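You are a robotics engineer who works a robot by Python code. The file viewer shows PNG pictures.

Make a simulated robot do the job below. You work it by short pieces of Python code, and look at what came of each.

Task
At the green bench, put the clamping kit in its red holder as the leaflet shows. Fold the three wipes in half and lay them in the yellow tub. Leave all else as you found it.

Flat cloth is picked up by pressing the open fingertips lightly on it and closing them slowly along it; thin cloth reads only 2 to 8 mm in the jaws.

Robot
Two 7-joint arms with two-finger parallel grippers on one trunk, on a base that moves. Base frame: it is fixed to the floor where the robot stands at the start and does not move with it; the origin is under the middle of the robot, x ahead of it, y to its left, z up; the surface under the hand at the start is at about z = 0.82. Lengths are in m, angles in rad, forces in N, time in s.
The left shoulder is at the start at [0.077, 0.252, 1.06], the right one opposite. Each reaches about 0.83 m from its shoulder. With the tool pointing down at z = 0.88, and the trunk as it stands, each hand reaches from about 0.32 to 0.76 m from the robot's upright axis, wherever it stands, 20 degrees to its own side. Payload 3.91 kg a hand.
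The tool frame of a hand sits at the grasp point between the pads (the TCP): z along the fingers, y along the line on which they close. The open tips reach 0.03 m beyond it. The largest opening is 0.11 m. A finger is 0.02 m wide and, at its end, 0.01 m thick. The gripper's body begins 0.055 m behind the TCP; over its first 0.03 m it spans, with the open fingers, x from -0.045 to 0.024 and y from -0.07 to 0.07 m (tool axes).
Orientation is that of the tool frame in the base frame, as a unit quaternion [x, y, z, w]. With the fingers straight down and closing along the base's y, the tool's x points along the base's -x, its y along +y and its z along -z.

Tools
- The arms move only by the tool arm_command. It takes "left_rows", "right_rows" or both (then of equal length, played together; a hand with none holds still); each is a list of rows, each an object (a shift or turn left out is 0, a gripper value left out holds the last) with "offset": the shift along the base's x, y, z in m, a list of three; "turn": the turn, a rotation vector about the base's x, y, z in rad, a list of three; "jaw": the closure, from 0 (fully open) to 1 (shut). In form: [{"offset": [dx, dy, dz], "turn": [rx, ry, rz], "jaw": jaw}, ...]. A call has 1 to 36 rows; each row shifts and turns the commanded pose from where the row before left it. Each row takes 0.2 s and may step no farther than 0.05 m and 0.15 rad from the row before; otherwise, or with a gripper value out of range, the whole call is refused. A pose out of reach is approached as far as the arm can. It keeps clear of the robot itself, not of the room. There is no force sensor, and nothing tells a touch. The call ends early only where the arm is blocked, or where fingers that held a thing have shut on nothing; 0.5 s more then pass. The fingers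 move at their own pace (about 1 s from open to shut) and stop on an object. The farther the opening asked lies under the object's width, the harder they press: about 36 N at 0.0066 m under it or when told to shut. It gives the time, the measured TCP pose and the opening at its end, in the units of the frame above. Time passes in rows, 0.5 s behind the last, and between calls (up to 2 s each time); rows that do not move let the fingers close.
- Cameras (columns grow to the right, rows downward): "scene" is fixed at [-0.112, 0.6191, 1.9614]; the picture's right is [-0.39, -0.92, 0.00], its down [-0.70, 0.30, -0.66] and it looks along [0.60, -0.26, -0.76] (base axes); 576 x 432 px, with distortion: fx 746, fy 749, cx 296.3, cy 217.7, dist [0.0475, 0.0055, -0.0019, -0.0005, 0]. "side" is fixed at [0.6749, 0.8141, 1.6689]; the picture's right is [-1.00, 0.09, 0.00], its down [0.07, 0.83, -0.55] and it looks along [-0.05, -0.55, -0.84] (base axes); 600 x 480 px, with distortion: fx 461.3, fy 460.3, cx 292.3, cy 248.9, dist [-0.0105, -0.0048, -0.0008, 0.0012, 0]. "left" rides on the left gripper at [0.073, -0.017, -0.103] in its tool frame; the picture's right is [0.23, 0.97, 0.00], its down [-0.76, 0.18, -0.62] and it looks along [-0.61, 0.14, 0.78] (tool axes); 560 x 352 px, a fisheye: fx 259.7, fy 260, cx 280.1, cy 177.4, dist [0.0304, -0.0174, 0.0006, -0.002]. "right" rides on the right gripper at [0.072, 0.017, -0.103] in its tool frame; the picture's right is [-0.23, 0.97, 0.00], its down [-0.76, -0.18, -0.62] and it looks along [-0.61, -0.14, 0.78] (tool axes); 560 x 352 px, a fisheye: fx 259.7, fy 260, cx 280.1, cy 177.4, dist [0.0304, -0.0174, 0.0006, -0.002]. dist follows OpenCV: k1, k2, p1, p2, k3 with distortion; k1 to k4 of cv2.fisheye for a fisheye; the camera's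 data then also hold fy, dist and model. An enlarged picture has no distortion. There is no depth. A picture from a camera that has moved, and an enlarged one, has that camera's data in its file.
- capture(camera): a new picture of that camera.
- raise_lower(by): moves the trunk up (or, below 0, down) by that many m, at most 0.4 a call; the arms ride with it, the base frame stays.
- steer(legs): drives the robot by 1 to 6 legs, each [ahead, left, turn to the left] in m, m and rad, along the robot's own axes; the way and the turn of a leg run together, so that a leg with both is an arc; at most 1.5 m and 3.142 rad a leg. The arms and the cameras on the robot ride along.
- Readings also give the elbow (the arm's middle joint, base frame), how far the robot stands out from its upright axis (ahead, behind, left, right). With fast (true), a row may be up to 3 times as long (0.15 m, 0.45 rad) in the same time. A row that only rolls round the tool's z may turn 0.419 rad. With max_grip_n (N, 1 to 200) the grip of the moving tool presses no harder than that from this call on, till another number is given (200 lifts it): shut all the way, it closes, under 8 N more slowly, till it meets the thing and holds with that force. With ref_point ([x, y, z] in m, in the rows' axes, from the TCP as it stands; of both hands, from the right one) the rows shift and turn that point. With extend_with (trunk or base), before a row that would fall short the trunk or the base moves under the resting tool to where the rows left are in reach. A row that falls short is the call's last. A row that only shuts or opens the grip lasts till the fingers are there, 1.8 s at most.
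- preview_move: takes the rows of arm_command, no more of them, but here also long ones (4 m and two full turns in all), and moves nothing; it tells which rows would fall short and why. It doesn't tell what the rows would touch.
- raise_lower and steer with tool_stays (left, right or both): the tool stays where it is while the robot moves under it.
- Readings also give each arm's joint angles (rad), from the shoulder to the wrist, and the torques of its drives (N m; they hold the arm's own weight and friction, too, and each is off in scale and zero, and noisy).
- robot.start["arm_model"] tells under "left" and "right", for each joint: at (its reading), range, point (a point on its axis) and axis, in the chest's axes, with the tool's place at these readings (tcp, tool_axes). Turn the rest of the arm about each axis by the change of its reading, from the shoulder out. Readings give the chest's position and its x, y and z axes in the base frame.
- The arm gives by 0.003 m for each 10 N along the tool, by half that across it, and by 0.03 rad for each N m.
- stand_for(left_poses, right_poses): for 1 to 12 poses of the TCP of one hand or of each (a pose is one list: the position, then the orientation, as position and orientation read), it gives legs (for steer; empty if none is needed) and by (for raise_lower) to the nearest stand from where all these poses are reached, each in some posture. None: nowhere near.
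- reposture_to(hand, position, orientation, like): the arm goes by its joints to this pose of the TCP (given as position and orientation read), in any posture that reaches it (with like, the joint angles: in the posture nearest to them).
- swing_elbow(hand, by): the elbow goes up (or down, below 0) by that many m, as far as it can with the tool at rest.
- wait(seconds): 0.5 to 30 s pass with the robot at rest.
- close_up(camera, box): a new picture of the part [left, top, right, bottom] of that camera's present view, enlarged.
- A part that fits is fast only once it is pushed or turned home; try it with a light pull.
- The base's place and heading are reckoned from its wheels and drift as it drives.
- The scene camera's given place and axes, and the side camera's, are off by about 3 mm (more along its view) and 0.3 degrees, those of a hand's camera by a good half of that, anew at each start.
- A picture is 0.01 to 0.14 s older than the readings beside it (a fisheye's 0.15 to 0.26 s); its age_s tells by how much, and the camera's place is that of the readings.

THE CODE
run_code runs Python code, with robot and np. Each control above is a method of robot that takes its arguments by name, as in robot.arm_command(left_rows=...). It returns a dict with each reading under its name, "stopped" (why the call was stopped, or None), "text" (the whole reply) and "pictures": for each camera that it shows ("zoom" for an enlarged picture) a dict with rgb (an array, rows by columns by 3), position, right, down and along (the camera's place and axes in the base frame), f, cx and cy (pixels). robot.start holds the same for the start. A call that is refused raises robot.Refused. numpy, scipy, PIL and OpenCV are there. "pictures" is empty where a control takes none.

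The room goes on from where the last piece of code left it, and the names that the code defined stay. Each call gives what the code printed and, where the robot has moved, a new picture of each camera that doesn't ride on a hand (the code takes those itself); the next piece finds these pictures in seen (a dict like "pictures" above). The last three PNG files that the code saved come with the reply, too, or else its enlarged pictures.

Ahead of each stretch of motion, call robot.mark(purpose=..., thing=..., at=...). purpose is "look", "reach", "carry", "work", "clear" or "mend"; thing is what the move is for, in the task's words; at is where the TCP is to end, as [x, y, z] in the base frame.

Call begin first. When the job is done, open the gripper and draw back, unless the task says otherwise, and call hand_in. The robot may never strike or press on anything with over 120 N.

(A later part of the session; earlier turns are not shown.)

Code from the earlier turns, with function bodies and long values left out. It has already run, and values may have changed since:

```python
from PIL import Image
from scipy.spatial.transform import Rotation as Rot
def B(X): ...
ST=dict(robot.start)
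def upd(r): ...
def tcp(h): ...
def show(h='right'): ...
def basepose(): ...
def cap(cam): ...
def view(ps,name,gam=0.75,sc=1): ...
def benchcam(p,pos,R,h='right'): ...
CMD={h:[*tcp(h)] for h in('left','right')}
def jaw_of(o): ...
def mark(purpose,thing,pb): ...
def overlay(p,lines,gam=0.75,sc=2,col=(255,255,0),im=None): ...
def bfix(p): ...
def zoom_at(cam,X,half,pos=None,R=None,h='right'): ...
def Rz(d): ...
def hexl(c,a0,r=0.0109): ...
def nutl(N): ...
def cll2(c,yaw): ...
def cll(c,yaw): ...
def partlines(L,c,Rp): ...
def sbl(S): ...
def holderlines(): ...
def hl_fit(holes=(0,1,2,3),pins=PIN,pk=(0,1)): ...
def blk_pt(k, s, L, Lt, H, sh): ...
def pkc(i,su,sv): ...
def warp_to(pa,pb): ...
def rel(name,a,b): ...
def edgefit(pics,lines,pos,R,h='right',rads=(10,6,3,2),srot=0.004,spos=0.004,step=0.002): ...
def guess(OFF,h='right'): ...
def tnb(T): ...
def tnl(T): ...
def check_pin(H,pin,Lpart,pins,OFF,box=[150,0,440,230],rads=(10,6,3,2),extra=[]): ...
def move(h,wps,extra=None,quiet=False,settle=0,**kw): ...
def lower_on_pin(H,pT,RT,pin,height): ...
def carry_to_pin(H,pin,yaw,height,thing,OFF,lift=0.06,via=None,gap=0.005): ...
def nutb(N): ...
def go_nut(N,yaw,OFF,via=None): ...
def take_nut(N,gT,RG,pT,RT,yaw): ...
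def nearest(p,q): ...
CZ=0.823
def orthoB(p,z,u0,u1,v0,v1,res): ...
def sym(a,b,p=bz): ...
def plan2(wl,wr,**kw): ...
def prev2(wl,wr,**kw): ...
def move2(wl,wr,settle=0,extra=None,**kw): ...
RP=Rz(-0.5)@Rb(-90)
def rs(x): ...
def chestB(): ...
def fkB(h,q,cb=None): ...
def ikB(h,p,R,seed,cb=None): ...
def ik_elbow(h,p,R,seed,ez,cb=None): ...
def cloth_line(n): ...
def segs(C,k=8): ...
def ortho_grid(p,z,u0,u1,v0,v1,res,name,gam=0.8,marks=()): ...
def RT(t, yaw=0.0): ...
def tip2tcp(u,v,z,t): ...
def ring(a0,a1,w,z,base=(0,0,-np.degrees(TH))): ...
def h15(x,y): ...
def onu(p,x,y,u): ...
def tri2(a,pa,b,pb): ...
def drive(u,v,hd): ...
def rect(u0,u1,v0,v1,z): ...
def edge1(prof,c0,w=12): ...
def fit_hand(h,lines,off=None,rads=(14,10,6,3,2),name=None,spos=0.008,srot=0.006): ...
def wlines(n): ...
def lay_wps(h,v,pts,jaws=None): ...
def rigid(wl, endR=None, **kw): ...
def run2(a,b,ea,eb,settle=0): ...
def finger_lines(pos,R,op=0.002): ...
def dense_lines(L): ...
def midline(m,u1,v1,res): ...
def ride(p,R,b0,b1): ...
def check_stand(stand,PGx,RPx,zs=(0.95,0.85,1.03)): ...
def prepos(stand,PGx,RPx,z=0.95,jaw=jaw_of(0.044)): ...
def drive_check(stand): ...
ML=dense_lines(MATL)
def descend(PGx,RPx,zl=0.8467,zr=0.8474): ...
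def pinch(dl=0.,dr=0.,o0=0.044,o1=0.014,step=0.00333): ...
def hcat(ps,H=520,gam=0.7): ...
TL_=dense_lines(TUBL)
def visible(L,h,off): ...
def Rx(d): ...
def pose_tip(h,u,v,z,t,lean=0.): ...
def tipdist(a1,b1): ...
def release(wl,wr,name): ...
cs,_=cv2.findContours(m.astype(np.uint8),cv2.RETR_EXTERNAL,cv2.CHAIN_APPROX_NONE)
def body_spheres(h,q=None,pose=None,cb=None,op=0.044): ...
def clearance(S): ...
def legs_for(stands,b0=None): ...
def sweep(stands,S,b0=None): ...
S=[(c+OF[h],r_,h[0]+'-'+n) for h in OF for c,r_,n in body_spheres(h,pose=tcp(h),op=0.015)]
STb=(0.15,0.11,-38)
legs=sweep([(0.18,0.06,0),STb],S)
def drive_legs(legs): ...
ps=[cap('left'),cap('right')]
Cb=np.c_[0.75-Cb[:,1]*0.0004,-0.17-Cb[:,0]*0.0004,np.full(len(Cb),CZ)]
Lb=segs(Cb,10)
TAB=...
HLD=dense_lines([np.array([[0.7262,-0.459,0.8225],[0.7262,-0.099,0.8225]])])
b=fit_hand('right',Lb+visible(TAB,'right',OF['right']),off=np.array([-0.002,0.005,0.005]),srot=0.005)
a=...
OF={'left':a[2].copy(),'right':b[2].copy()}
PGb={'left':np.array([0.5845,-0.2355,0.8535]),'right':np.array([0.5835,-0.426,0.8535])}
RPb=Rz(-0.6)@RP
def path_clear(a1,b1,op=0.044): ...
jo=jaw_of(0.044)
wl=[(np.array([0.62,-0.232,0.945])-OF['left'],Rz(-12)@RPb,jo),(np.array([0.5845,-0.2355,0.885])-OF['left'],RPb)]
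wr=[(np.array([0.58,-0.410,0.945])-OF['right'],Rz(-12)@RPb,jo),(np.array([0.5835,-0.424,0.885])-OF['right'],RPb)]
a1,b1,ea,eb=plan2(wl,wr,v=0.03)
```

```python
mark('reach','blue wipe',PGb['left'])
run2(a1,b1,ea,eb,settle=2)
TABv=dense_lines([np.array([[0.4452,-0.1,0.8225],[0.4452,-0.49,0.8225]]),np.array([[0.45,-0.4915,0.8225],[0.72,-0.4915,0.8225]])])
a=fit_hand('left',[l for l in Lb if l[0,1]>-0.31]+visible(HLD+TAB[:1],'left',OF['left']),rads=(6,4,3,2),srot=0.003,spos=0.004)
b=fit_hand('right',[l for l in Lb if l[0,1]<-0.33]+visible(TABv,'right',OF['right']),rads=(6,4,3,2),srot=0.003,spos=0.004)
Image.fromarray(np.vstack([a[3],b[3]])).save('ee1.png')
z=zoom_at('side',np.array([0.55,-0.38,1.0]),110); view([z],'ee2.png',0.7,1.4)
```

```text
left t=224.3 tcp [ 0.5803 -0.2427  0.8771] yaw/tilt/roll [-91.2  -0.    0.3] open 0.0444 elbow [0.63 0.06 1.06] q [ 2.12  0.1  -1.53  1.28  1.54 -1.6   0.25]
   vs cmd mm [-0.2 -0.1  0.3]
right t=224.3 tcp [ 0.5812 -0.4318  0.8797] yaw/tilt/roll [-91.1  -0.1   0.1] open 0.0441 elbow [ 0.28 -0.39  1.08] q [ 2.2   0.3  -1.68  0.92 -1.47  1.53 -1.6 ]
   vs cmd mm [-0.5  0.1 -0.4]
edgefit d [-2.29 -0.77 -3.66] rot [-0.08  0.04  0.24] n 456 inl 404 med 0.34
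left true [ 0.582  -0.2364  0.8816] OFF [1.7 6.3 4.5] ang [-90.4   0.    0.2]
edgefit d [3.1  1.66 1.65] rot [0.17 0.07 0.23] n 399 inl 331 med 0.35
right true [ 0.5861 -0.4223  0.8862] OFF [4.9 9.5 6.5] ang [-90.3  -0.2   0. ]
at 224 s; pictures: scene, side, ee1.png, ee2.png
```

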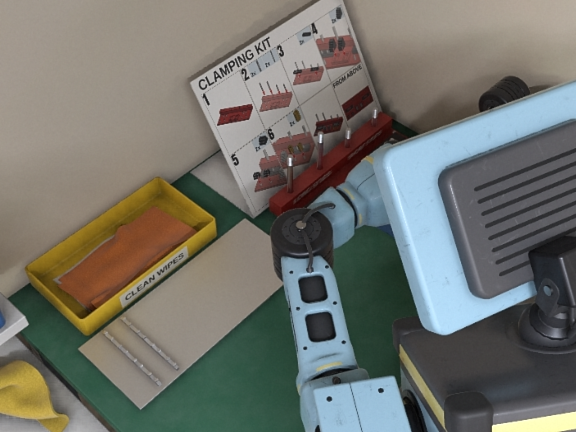

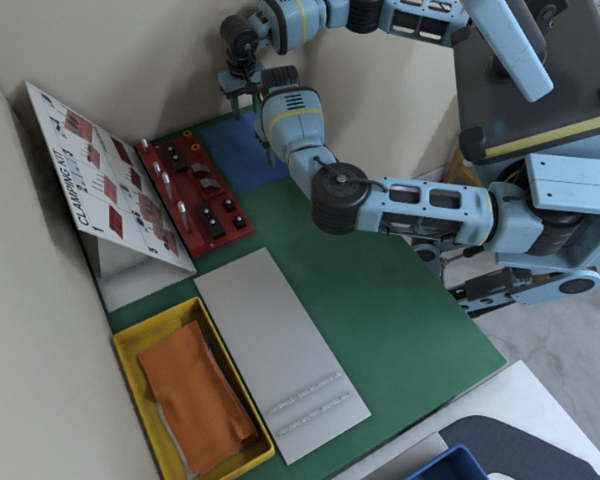

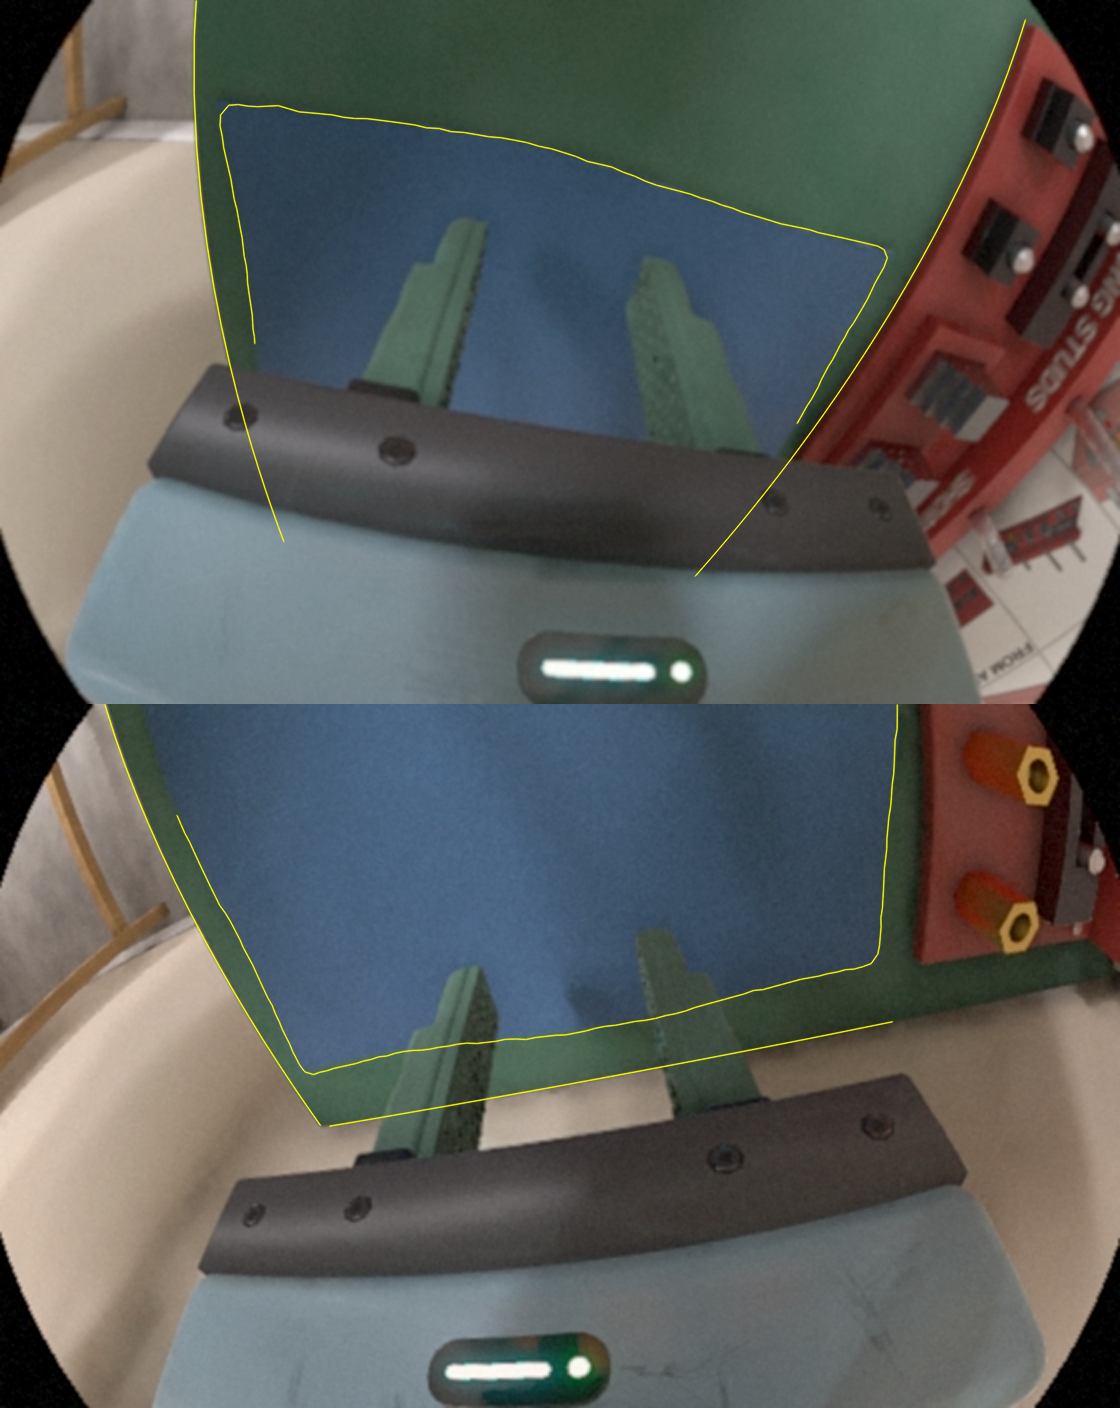

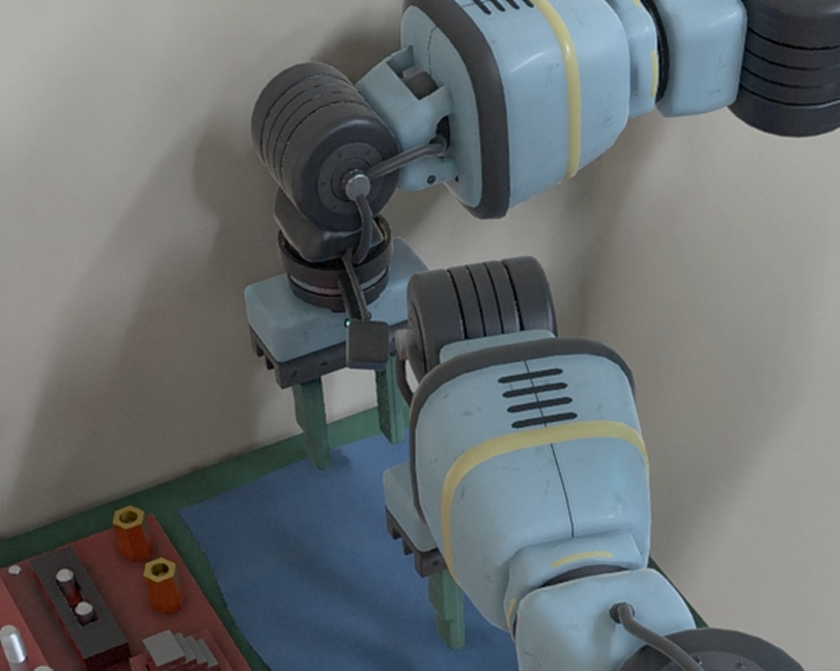

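```python
OF={'left':a[2].copy(),'right':b[2].copy()}
PGb={'left':np.array([0.5842,-0.2365,0.8535]),'right':np.array([0.5835,-0.4235,0.8535])}
Ry=lambda d:Rot.from_euler('y',d,degrees=True).as_matrix()
tl=PGb['left']-OF['left']; tl[2]=0.8465; tr=PGb['right']-OF['right']; tr[2]=0.8452
wl=[(tl+[0,0,0.012],Ry(0.3)@RPb),(tl,None)]; wr=[(tr+[0,0,0.012],Ry(0.05)@RPb),(tr,None)]
a1,b1,ea,eb=plan2(wl,wr,v=0.013); run2(a1,b1,ea,eb,settle=2)
a=fit_hand('left',[l for l in Lb if l[0,1]>-0.29]+visible(HLD+TAB[:1],'left',OF['left']),rads=(6,4,3,2),srot=0.003,spos=0.004)
b=fit_hand('right',[l for l in Lb if l[0,1]<-0.33]+visible(TABv,'right',OF['right']),rads=(6,4,3,2),srot=0.003,spos=0.004)
```

```text
left t=225.9 tcp [ 0.5823 -0.2429  0.8495] yaw/tilt/roll [-91.4   0.1  -0.2] open 0.0444 elbow [0.63 0.06 1.05] q [ 2.09  0.1  -1.57  1.27  1.53 -1.55  0.24]
   vs cmd mm [-0.2 -0.1  3. ]
right t=225.9 tcp [ 0.5774 -0.4338  0.8475] yaw/tilt/roll [-91.2  -0.    0. ] open 0.0441 elbow [ 0.27 -0.39  1.06] q [ 2.15  0.31 -1.69  0.93 -1.49  1.48 -1.59]
   vs cmd mm [-1.2 -0.8  2.3]
edgefit d [0.85 0.06 0.38] rot [-0.09  0.    0.19] n 420 inl 353 med 0.34
left true [ 0.5848 -0.2366  0.8544] OFF [2.5 6.4 4.9] ang [-90.6   0.2  -0.2]
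edgefit d [ 0.28 -0.29 -0.25] rot [0.12 0.11 0.22] n 418 inl 341 med 0.41
right true [ 0.5826 -0.4246  0.8538] OFF [5.2 9.3 6.3] ang [-90.4  -0.1  -0.1]
at 226 s; pictures: scene, side
```

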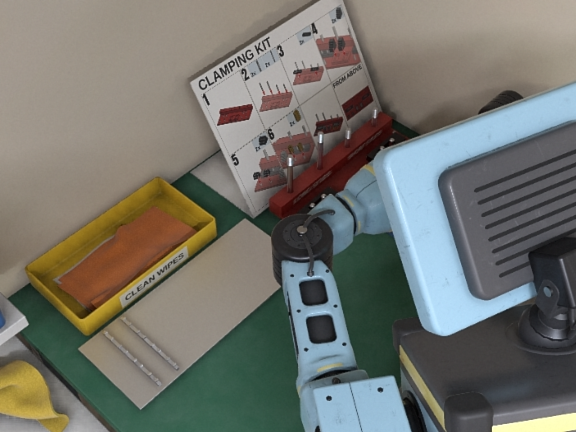

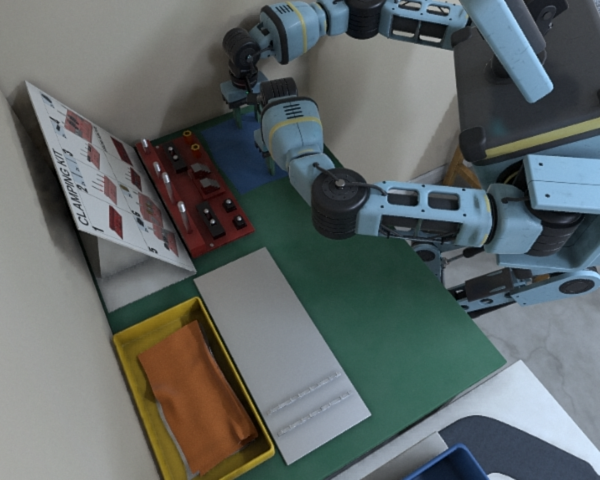

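```python
OF={'left':a[2].copy(),'right':b[2].copy()}
mark('work','blue wipe',PGb['left'])
r=pinch(o1=0.013,step=0.0031)
pl=cap('left'); pos,R=guess(OF['left'],'left'); R=Rz(0.25)@R
o2=ortho_grid(benchcam(pl,pos,R,'left'),0.824,0.42,0.76,-0.34,-0.17,0.0005,None,marks=[pos],gam=0.6)
pr=cap('right'); pos,R=guess(OF['right'],'right'); R=Rz(0.25)@R
o3=ortho_grid(benchcam(pr,pos,R,'right'),0.824,0.42,0.76,-0.51,-0.32,0.0005,None,marks=[pos],gam=0.6)
Image.fromarray(np.hstack([o2,o3])).save('ff1.png'); view([pl,pr],'ff2.png',0.6,1.5)
```

```text
left t=234.9 tcp [ 0.5827 -0.2431  0.8493] yaw/tilt/roll [-91.1  -0.1  -0.3] open 0.002 elbow [0.63 0.06 1.04] q [ 2.09  0.1  -1.57  1.26  1.53 -1.56  0.24]
   vs cmd mm [ 0.2 -0.3  2.8]
right t=234.9 tcp [ 0.5779 -0.4326  0.8476] yaw/tilt/roll [-91.1   0.2   0.1] open 0.0043 elbow [ 0.27 -0.39  1.06] q [ 2.15  0.31 -1.69  0.94 -1.49  1.48 -1.59]
   vs cmd mm [-0.7  0.4  2.4]
at 235 s; pictures: scene, side, ff1.png, ff2.png
```

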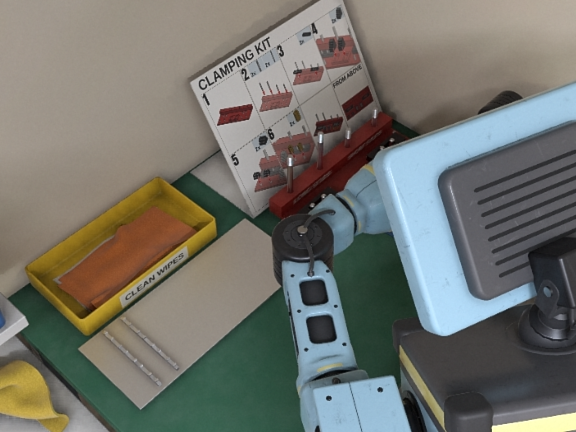

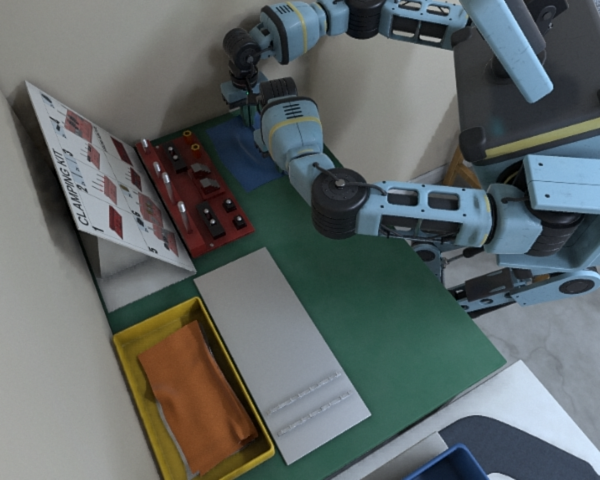

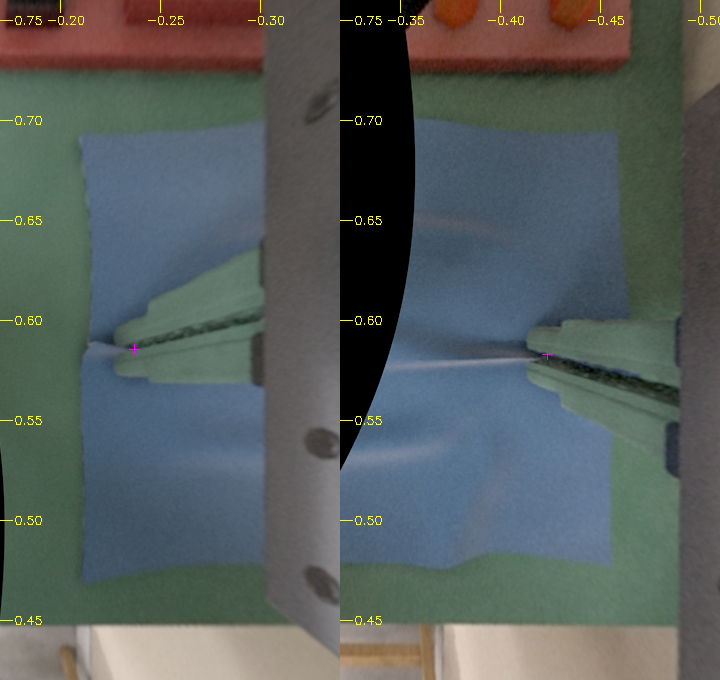

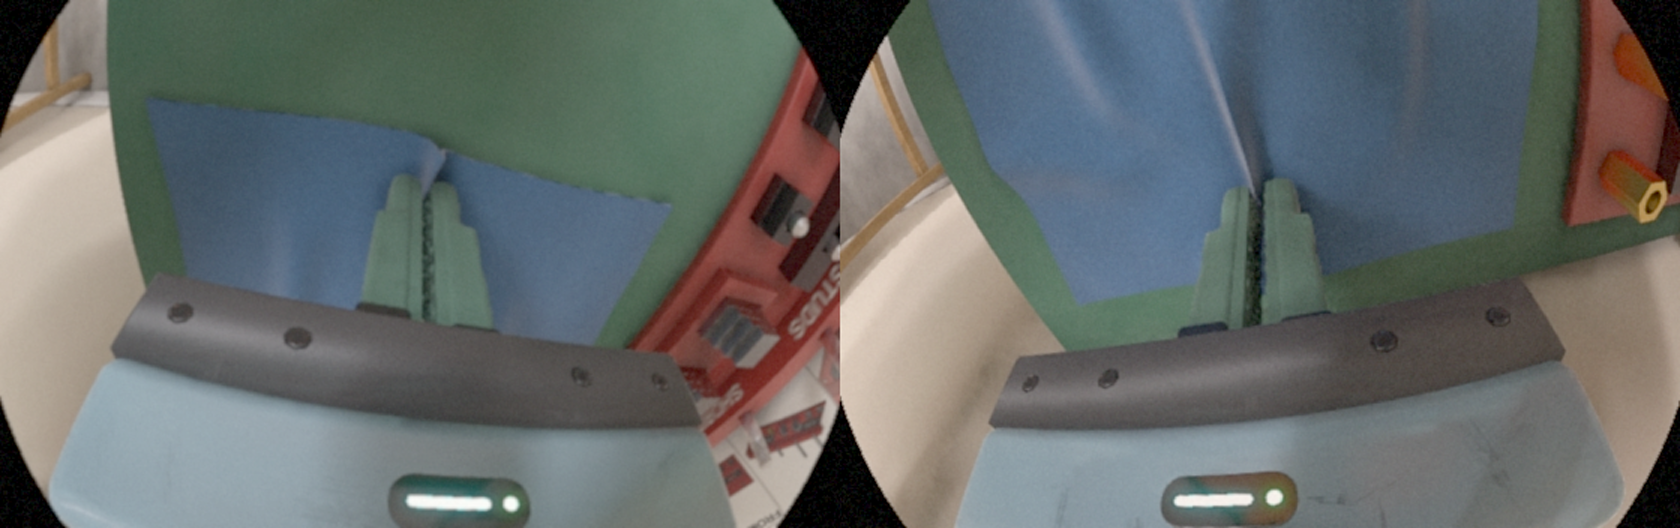

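```python
b0=basepose()
d_pair=np.linalg.norm((CMD['left'][0]+OF['left']-CMD['right'][0]-OF['right'])[:2]); print('pair',d_pair)
turn=-31.
Rl=Rz(turn)@RPb
pr_true=Rz(b0[2])@np.array([0.615,-0.115,0])+[b0[0],b0[1],1.04]
pl_true=pr_true+Rz(turn)@np.array([0.0007,d_pair+0.001,0])
print(pr_true,pl_true)
p0=CMD['left'][0]
wl=[(np.array([p0[0],p0[1],0.985-OF['left'][2]]),RPb),(pl_true-OF['left'],Rl)]
a1,b1,ea,eb=rigid(wl,endR=(pr_true-OF['right'],Rl),v=0.022,w=0.10,blend=0.06); tipdist(a1,b1); path_clear(a1,b1,op=0.002)
print(len(a1),robot.preview_move(left_rows=a1,right_rows=b1)['text'])
S=[]
for h,e in(('left',ea),('right',eb)):
    q=ikB(h,e[0],e[1],np.array(ST[h+'_joint angles']))[0]; S+=[(c+OF[h],r_,h[0]+'-'+n) for c,r_,n in body_spheres(h,q,(e[0],e[1]),op=0.002)]
for s_ in np.linspace(-0.2,1.15,8):
    for z_ in(0.905,0.95,1.0): c=pr_true+(pl_true-pr_true)*s_; S.append((np.array([c[0],c[1],z_]),0.012,'cloth'))
for st in[[(0.31,0.04,14)],[(0.18,0.08,0),(0.31,0.04,14)],[(0.20,0.08,2),(0.31,0.04,14)]]: sweep(st,S)
```

```text
pair 0.18735355357458097
[ 0.5734 -0.3518  1.04  ] [ 0.671  -0.1907  1.04  ]
[(0.1875, 0.0), (0.1877, 0.0), (0.1878, 0.0), (0.188, 0.0), (0.1881, 0.0), (0.1882, 0.0), (0.1882, 0.0), (0.1882, 0.0), (0.1882, 0.0), (0.1881, 0.0), (0.1882, 0.0), (0.1882, 0.0), (0.1884, 0.0)]
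left end elbow [0.65  0.104 1.142]
right end elbow [ 0.272 -0.367  1.166]
wall 0.013 r-wrist row 3 | back 0.342 l-body row 12 | stud 0.176 l-finger row 12 | leaflet 0.245 l-body row 0 | holder 0.084 l-body row 0 | tub 0.253 l-elbow row 0 | shelf 0.293 l-elbow row 12
13 every row is in reach
[(0.31, 0.04, 14)] [[0.171, -0.043, 0.901]]
    wall 0.053 r-elbow at [  0.16   0.11 -35.04]
    back 0.075 r-body at [ 0.31  0.04 14.  ]
    stud -0.016 cloth at [ 0.25  0.05 -4.07]
    leaflet 0.013 cloth at [0.28 0.04 6.26]
    holder 0.025 cloth at [  0.17   0.1  -29.88]
    tub 0.021 cloth at [ 0.3   0.04 11.42]
    shelf 0.043 l-fore at [ 0.31  0.04 14.  ]
[(0.18, 0.08, 0), (0.31, 0.04, 14)] [[0.034, -0.026, 0.657], [0.124, -0.056, 0.244]]
    wall 0.055 r-elbow at [  0.16   0.11 -37.62]
    back 0.075 r-body at [ 0.31  0.04 14.  ]
    stud 0.062 cloth at [ 0.18  0.08 -3.76]
    leaflet 0.052 cloth at [0.25 0.05 7.7 ]
    holder 0.025 cloth at [ 0.18  0.08 -5.64]
    tub 0.021 cloth at [ 0.29  0.04 11.9 ]
    shelf 0.043 l-fore at [ 0.31  0.04 14.  ]
[(0.2, 0.08, 2), (0.31, 0.04, 14)] [[0.053, -0.02, 0.692], [0.104, -0.055, 0.209]]
    wall 0.055 r-elbow at [  0.16   0.11 -37.62]
    back 0.075 r-body at [ 0.31  0.04 14.  ]
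    stud 0.049 cloth at [ 0.19  0.08 -3.94]
    leaflet 0.055 cloth at [0.25 0.06 7.4 ]
    holder 0.025 cloth at [  0.17   0.1  -23.76]
    tub 0.021 cloth at [ 0.3   0.04 12.8 ]
    shelf 0.043 l-fore at [ 0.31  0.04 14.  ]
at 235 s; pictures: scene, side
```

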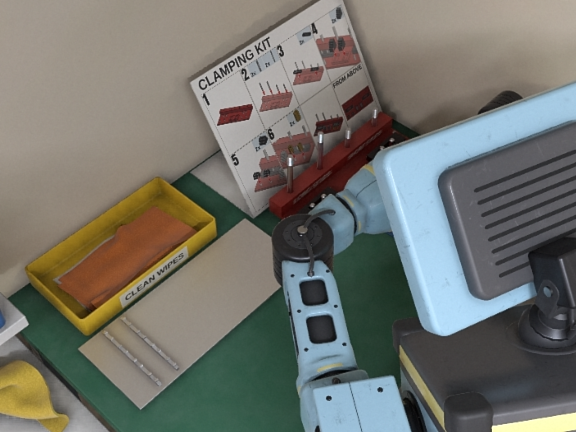

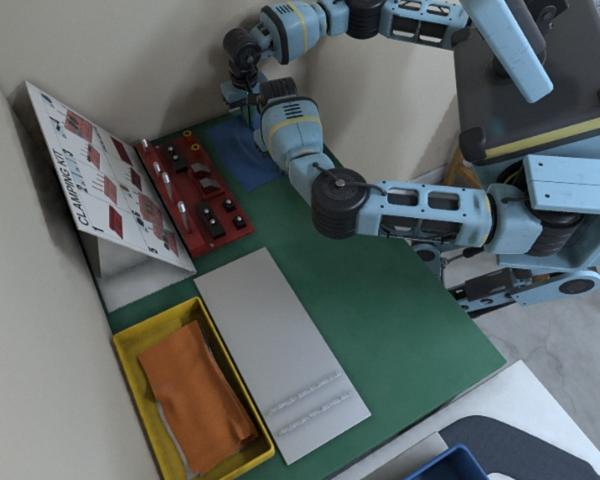

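```python
mark('work','blue wipe',pl_true)
run2(a1,b1,ea,eb,settle=1)
ps=[cap('left'),cap('right')]; view(ps,'gg1.png',0.6,1.5)
z=zoom_at('side',np.array([0.62,-0.27,0.95]),100); z3=zoom_at('scene',np.array([0.62,-0.27,0.93]),150); Image.fromarray(hcat([z,z3],600)).save('gg2.png')
```

```text
left t=237.9 tcp [ 0.6682 -0.1974  1.0349] yaw/tilt/roll [-122.3   -0.1   -0.1] open 0.002 elbow [0.65 0.1  1.14] q [ 2.38  0.21 -1.45  1.12  1.72 -1.83 -0.53]
   vs cmd mm [-0.3 -0.3 -0.2]
right t=237.9 tcp [ 0.5671 -0.36    1.0331] yaw/tilt/roll [-122.1   -0.2    0.1] open 0.002 elbow [ 0.26 -0.38  1.16] q [ 2.46  0.29 -1.63  1.09 -1.31  1.74 -0.86]
   vs cmd mm [-1.1  1.1 -0.6]
at 240 s; pictures: scene, side, gg1.png, gg2.png
```

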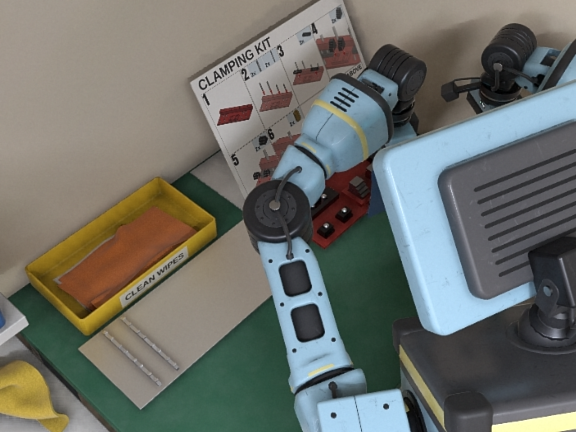

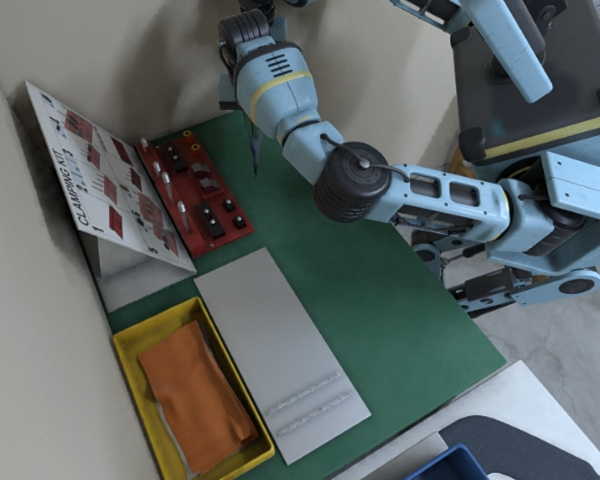

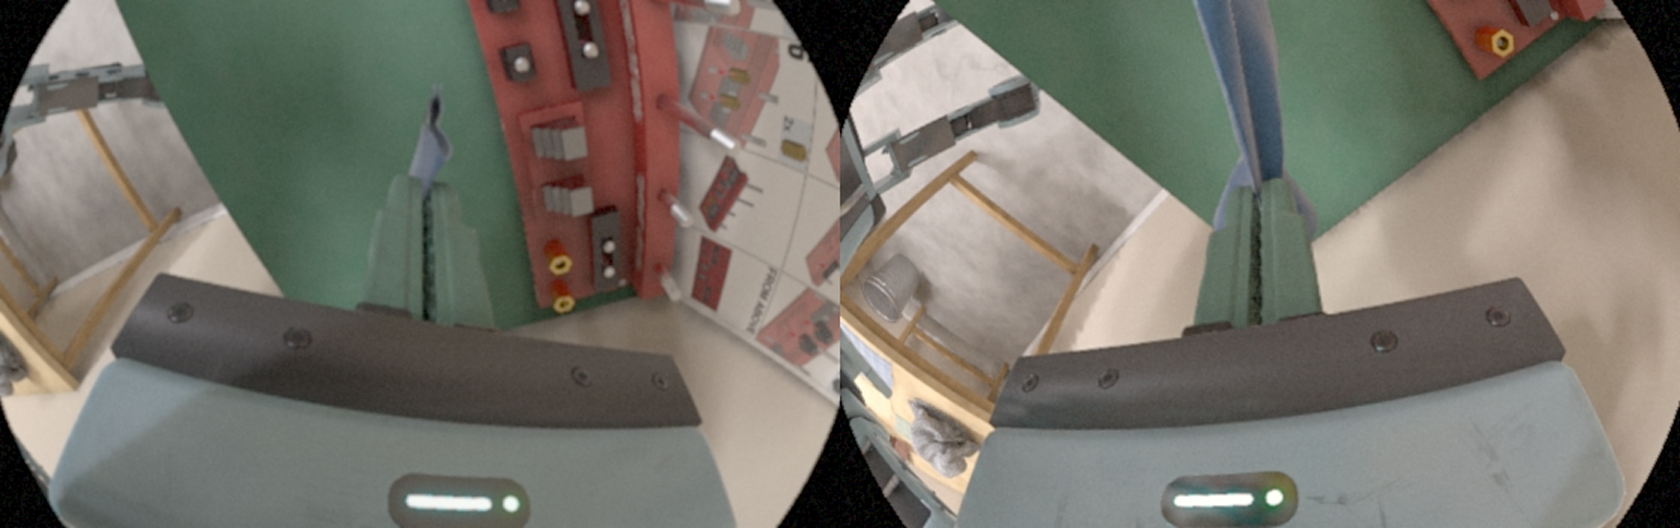

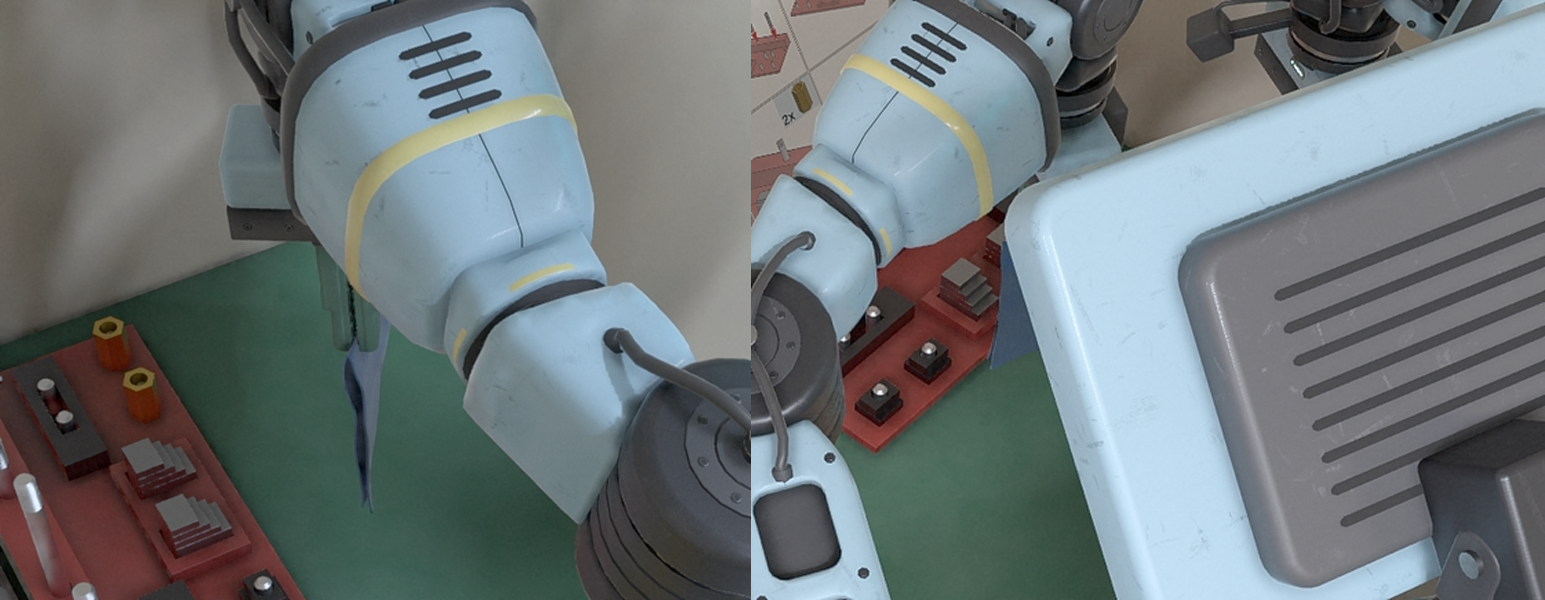

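```python
mark('carry','blue wipe',[0.94,0.27,0.875])
legs=sweep([(0.19,0.08,1),(0.305,0.035,14)],S)
r=drive_legs(legs)
robot.wait(seconds=0.5)
a=fit_hand('left',visible(ML+TL_[:3],'left',np.array([0,0.008,0.006])),off=np.array([0,0.008,0.006]),srot=0.005); b=fit_hand('right',visible(ML[:2]+ML[3:]+TL_[:2],'right',np.array([0,0.011,0.006])),off=np.array([0,0.011,0.006]),srot=0.005)
Image.fromarray(np.vstack([a[3],b[3]])).save('hh1.png')
z=zoom_at('side',np.array([0.91,0.14,0.95]),120); z3=zoom_at('scene',np.array([0.91,0.12,0.93]),130); Image.fromarray(hcat([z,z3],640)).save('hh2.png')
```

```text
[(0.19, 0.08, 1), (0.305, 0.035, 14)] [[0.044, -0.023, 0.674], [0.108, -0.06, 0.227]]
    wall 0.055 r-elbow at [  0.16   0.11 -37.62]
    back 0.080 r-body at [ 0.3   0.03 14.  ]
    stud 0.056 cloth at [ 0.18  0.08 -4.79]
    leaflet 0.053 cloth at [0.25 0.05 7.5 ]
    holder 0.025 cloth at [  0.17   0.09 -16.38]
    tub 0.021 cloth at [ 0.28  0.04 11.4 ]
    shelf 0.050 l-fore at [ 0.3   0.03 14.  ]
left t=243.4 tcp [0.8635 0.242  1.0342] yaw/tilt/roll [-70.9  -0.    0. ] open 0.002 elbow [0.62 0.41 1.14] q [ 2.38  0.21 -1.45  1.12  1.71 -1.83 -0.53]
right t=243.4 tcp [0.9286 0.0619 1.0329] yaw/tilt/roll [-70.9  -0.3  -0.1] open 0.002 elbow [ 0.75 -0.18  1.16] q [ 2.46  0.29 -1.63  1.08 -1.31  1.74 -0.86]
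base [ 0.3003  0.0327 13.4263]
edgefit d [-2.69  3.48  0.06] rot [-0.11 -0.08  0.65] n 518 inl 461 med 0.15
left true [0.8608 0.2535 1.0403] OFF [-2.7 11.5  6.1] ang [-69.7   0.1   0. ]
edgefit d [-0.28  3.51 -0.01] rot [0.   0.22 0.6 ] n 383 inl 301 med 0.31
right true [0.9283 0.0764 1.0389] OFF [-0.3 14.5  6. ] ang [-69.7  -0.4  -0.3]
at 247 s; pictures: scene, side, hh1.png, hh2.png
```

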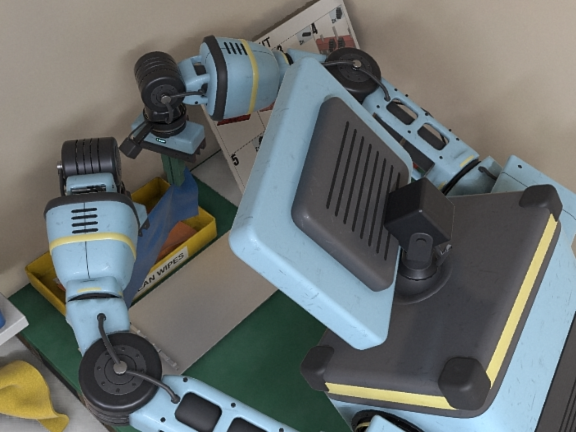

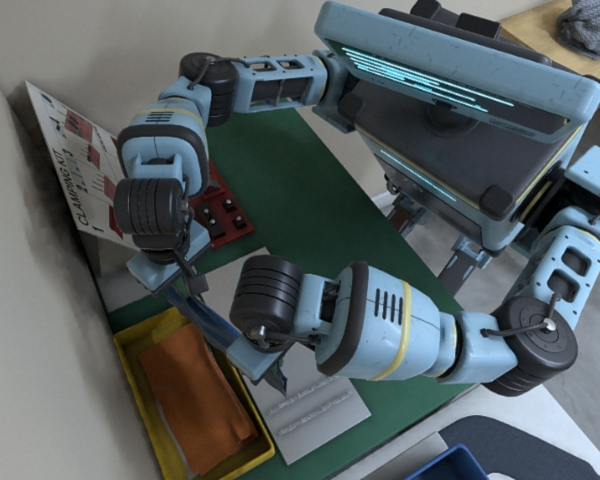

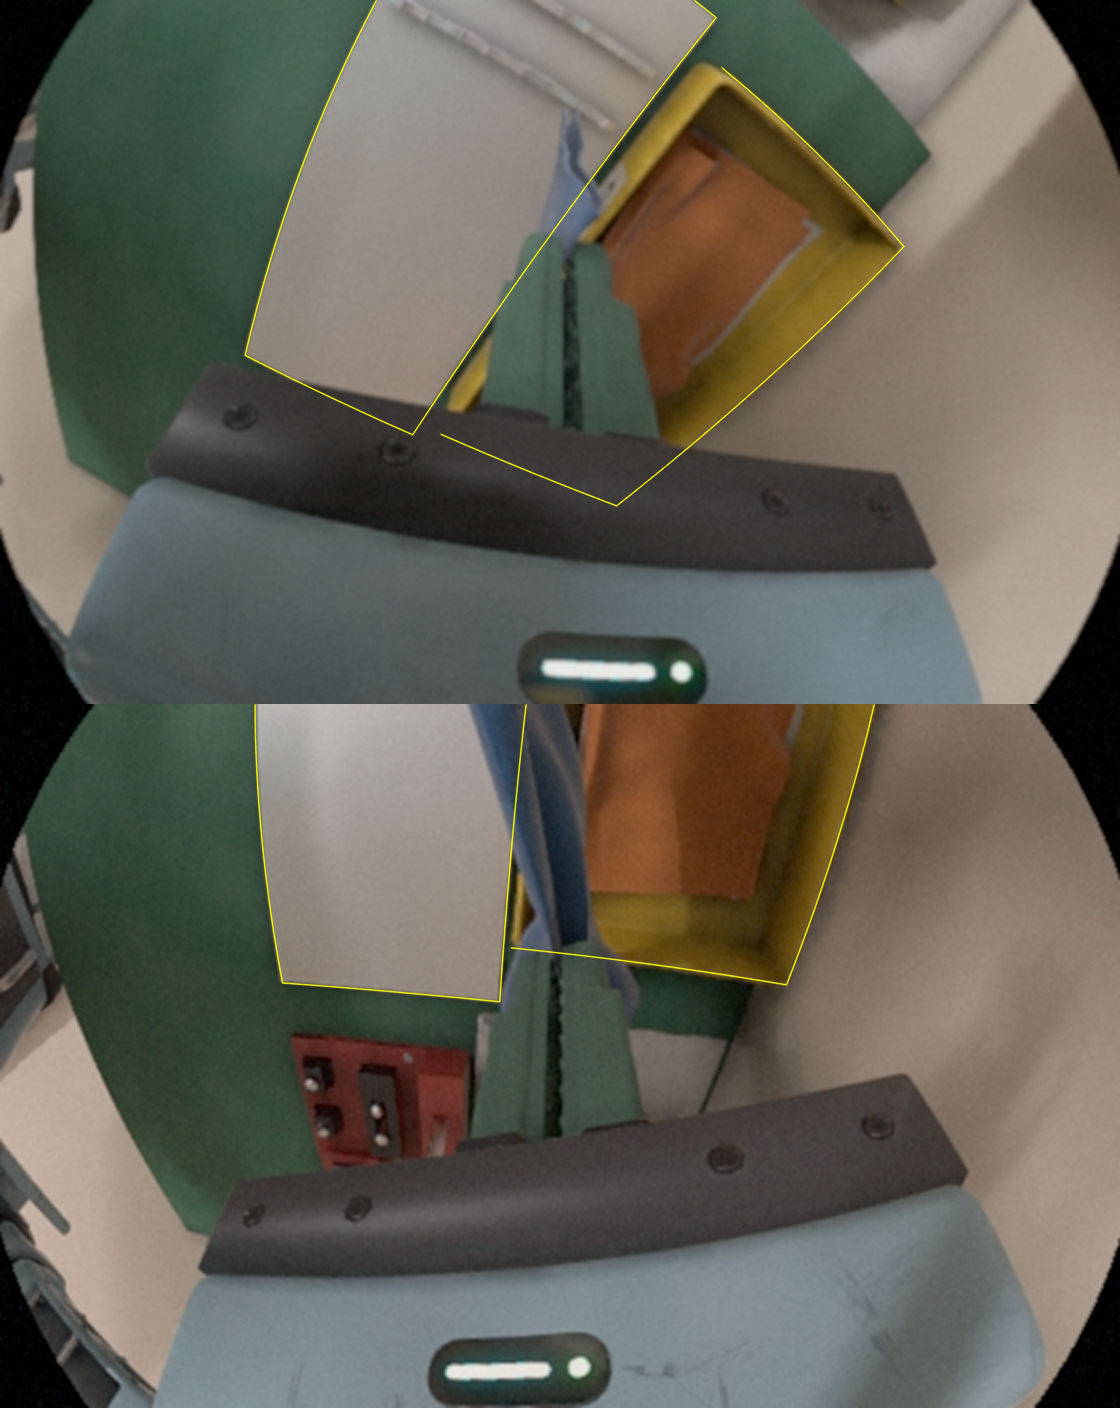

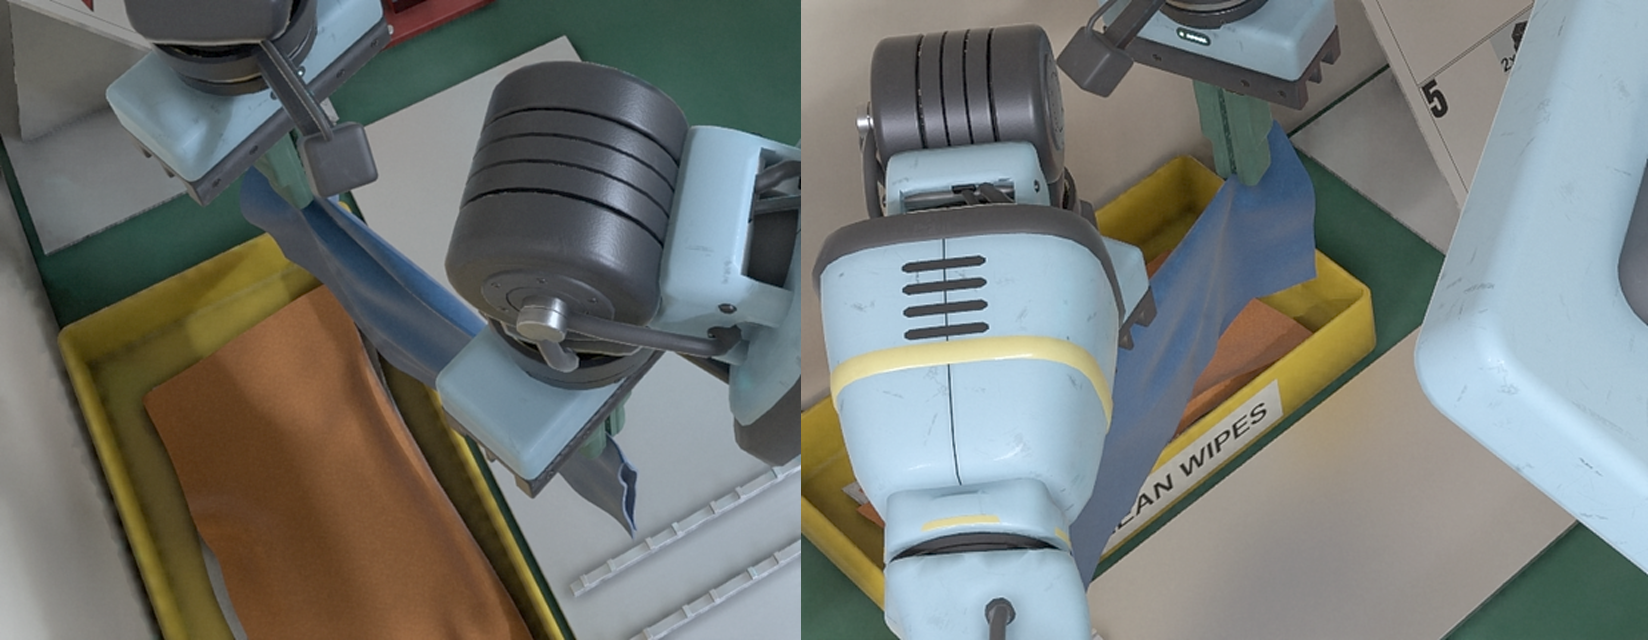

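```python
OF={'left':np.array([-0.003,0.0125,0.006]),'right':np.array([-0.001,0.0155,0.006])}; YC=-0.7
VL,VR=0.277,0.0875
wl=[pose_tip('left',0.96,VL-0.004,1.015,18),pose_tip('left',1.032,VL,0.995,33)]; er=pose_tip('right',1.032,VR,0.995,33,-7)
a1,b1,ea,eb=rigid(wl,endR=er,v=0.026,w=0.11,blend=0.06); tipdist(a1,b1); path_clear(a1,b1,op=0.002)
mark('carry','blue wipe',[0.94,0.277,0.88])
run2(a1,b1,ea,eb,settle=1)
ps=[cap('left'),cap('right')]; view(ps,'ii1.png',0.6,1.5)
z=zoom_at('side',np.array([1.0,0.175,0.92]),140); z3=zoom_at('scene',np.array([1.03,0.18,0.93]),110); Image.fromarray(hcat([z,z3],640)).save('ii2.png')
ims=[]
for h in('left','right'):
    pos,R=guess(OF[h],h); R=Rz(0.6)@R; zz=bfix(zoom_at('side',pos+0.03*R[:,2]+([0,0.01,-0.02] if h=='left' else [0,-0.01,-0.02]),36))
    ims.append(overlay(zz,finger_lines(pos,R),sc=1.3,gam=0.6))
hh=min(i.shape[0] for i in ims); Image.fromarray(np.hstack([i[:hh] for i in ims])).save('ii3.png')
```

```text
[(0.1892, -0.0), (0.1891, 0.001), (0.189, 0.002), (0.1888, 0.002), (0.1887, 0.001), (0.1887, -0.0), (0.1887, -0.0), (0.1887, -0.0), (0.1888, -0.0)]
left end elbow [0.632 0.394 1.123]
right end elbow [ 0.749 -0.145  1.171]
wall 0.248 r-elbow row 2 | back 0.039 r-finger row 8 | stud 0.164 r-elbow row 0 | leaflet 0.136 r-body row 6 | holder 0.222 r-finger row 0 | tub 0.113 r-finger row 8 | shelf 0.043 l-fore row 7
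left t=249.1 tcp [1.0182 0.2635 1.0147] yaw/tilt/roll [-91.1  -0.5  33.2] open 0.002 elbow [0.63 0.38 1.12] q [ 2.31  0.11 -1.49  0.83  1.36 -1.24 -1.08]
   vs cmd mm [-0.5 -1.2  0.5]
right t=249.1 tcp [1.0168 0.0761 1.0147] yaw/tilt/roll [-94.9   5.6  33.4] open 0.002 elbow [ 0.75 -0.16  1.16] q [ 2.48  0.22 -1.82  1.12 -1.77  1.44 -0.38]
   vs cmd mm [-0.   0.3  0.7]
at 250 s; pictures: scene, side, ii1.png, ii2.png, ii3.png
```

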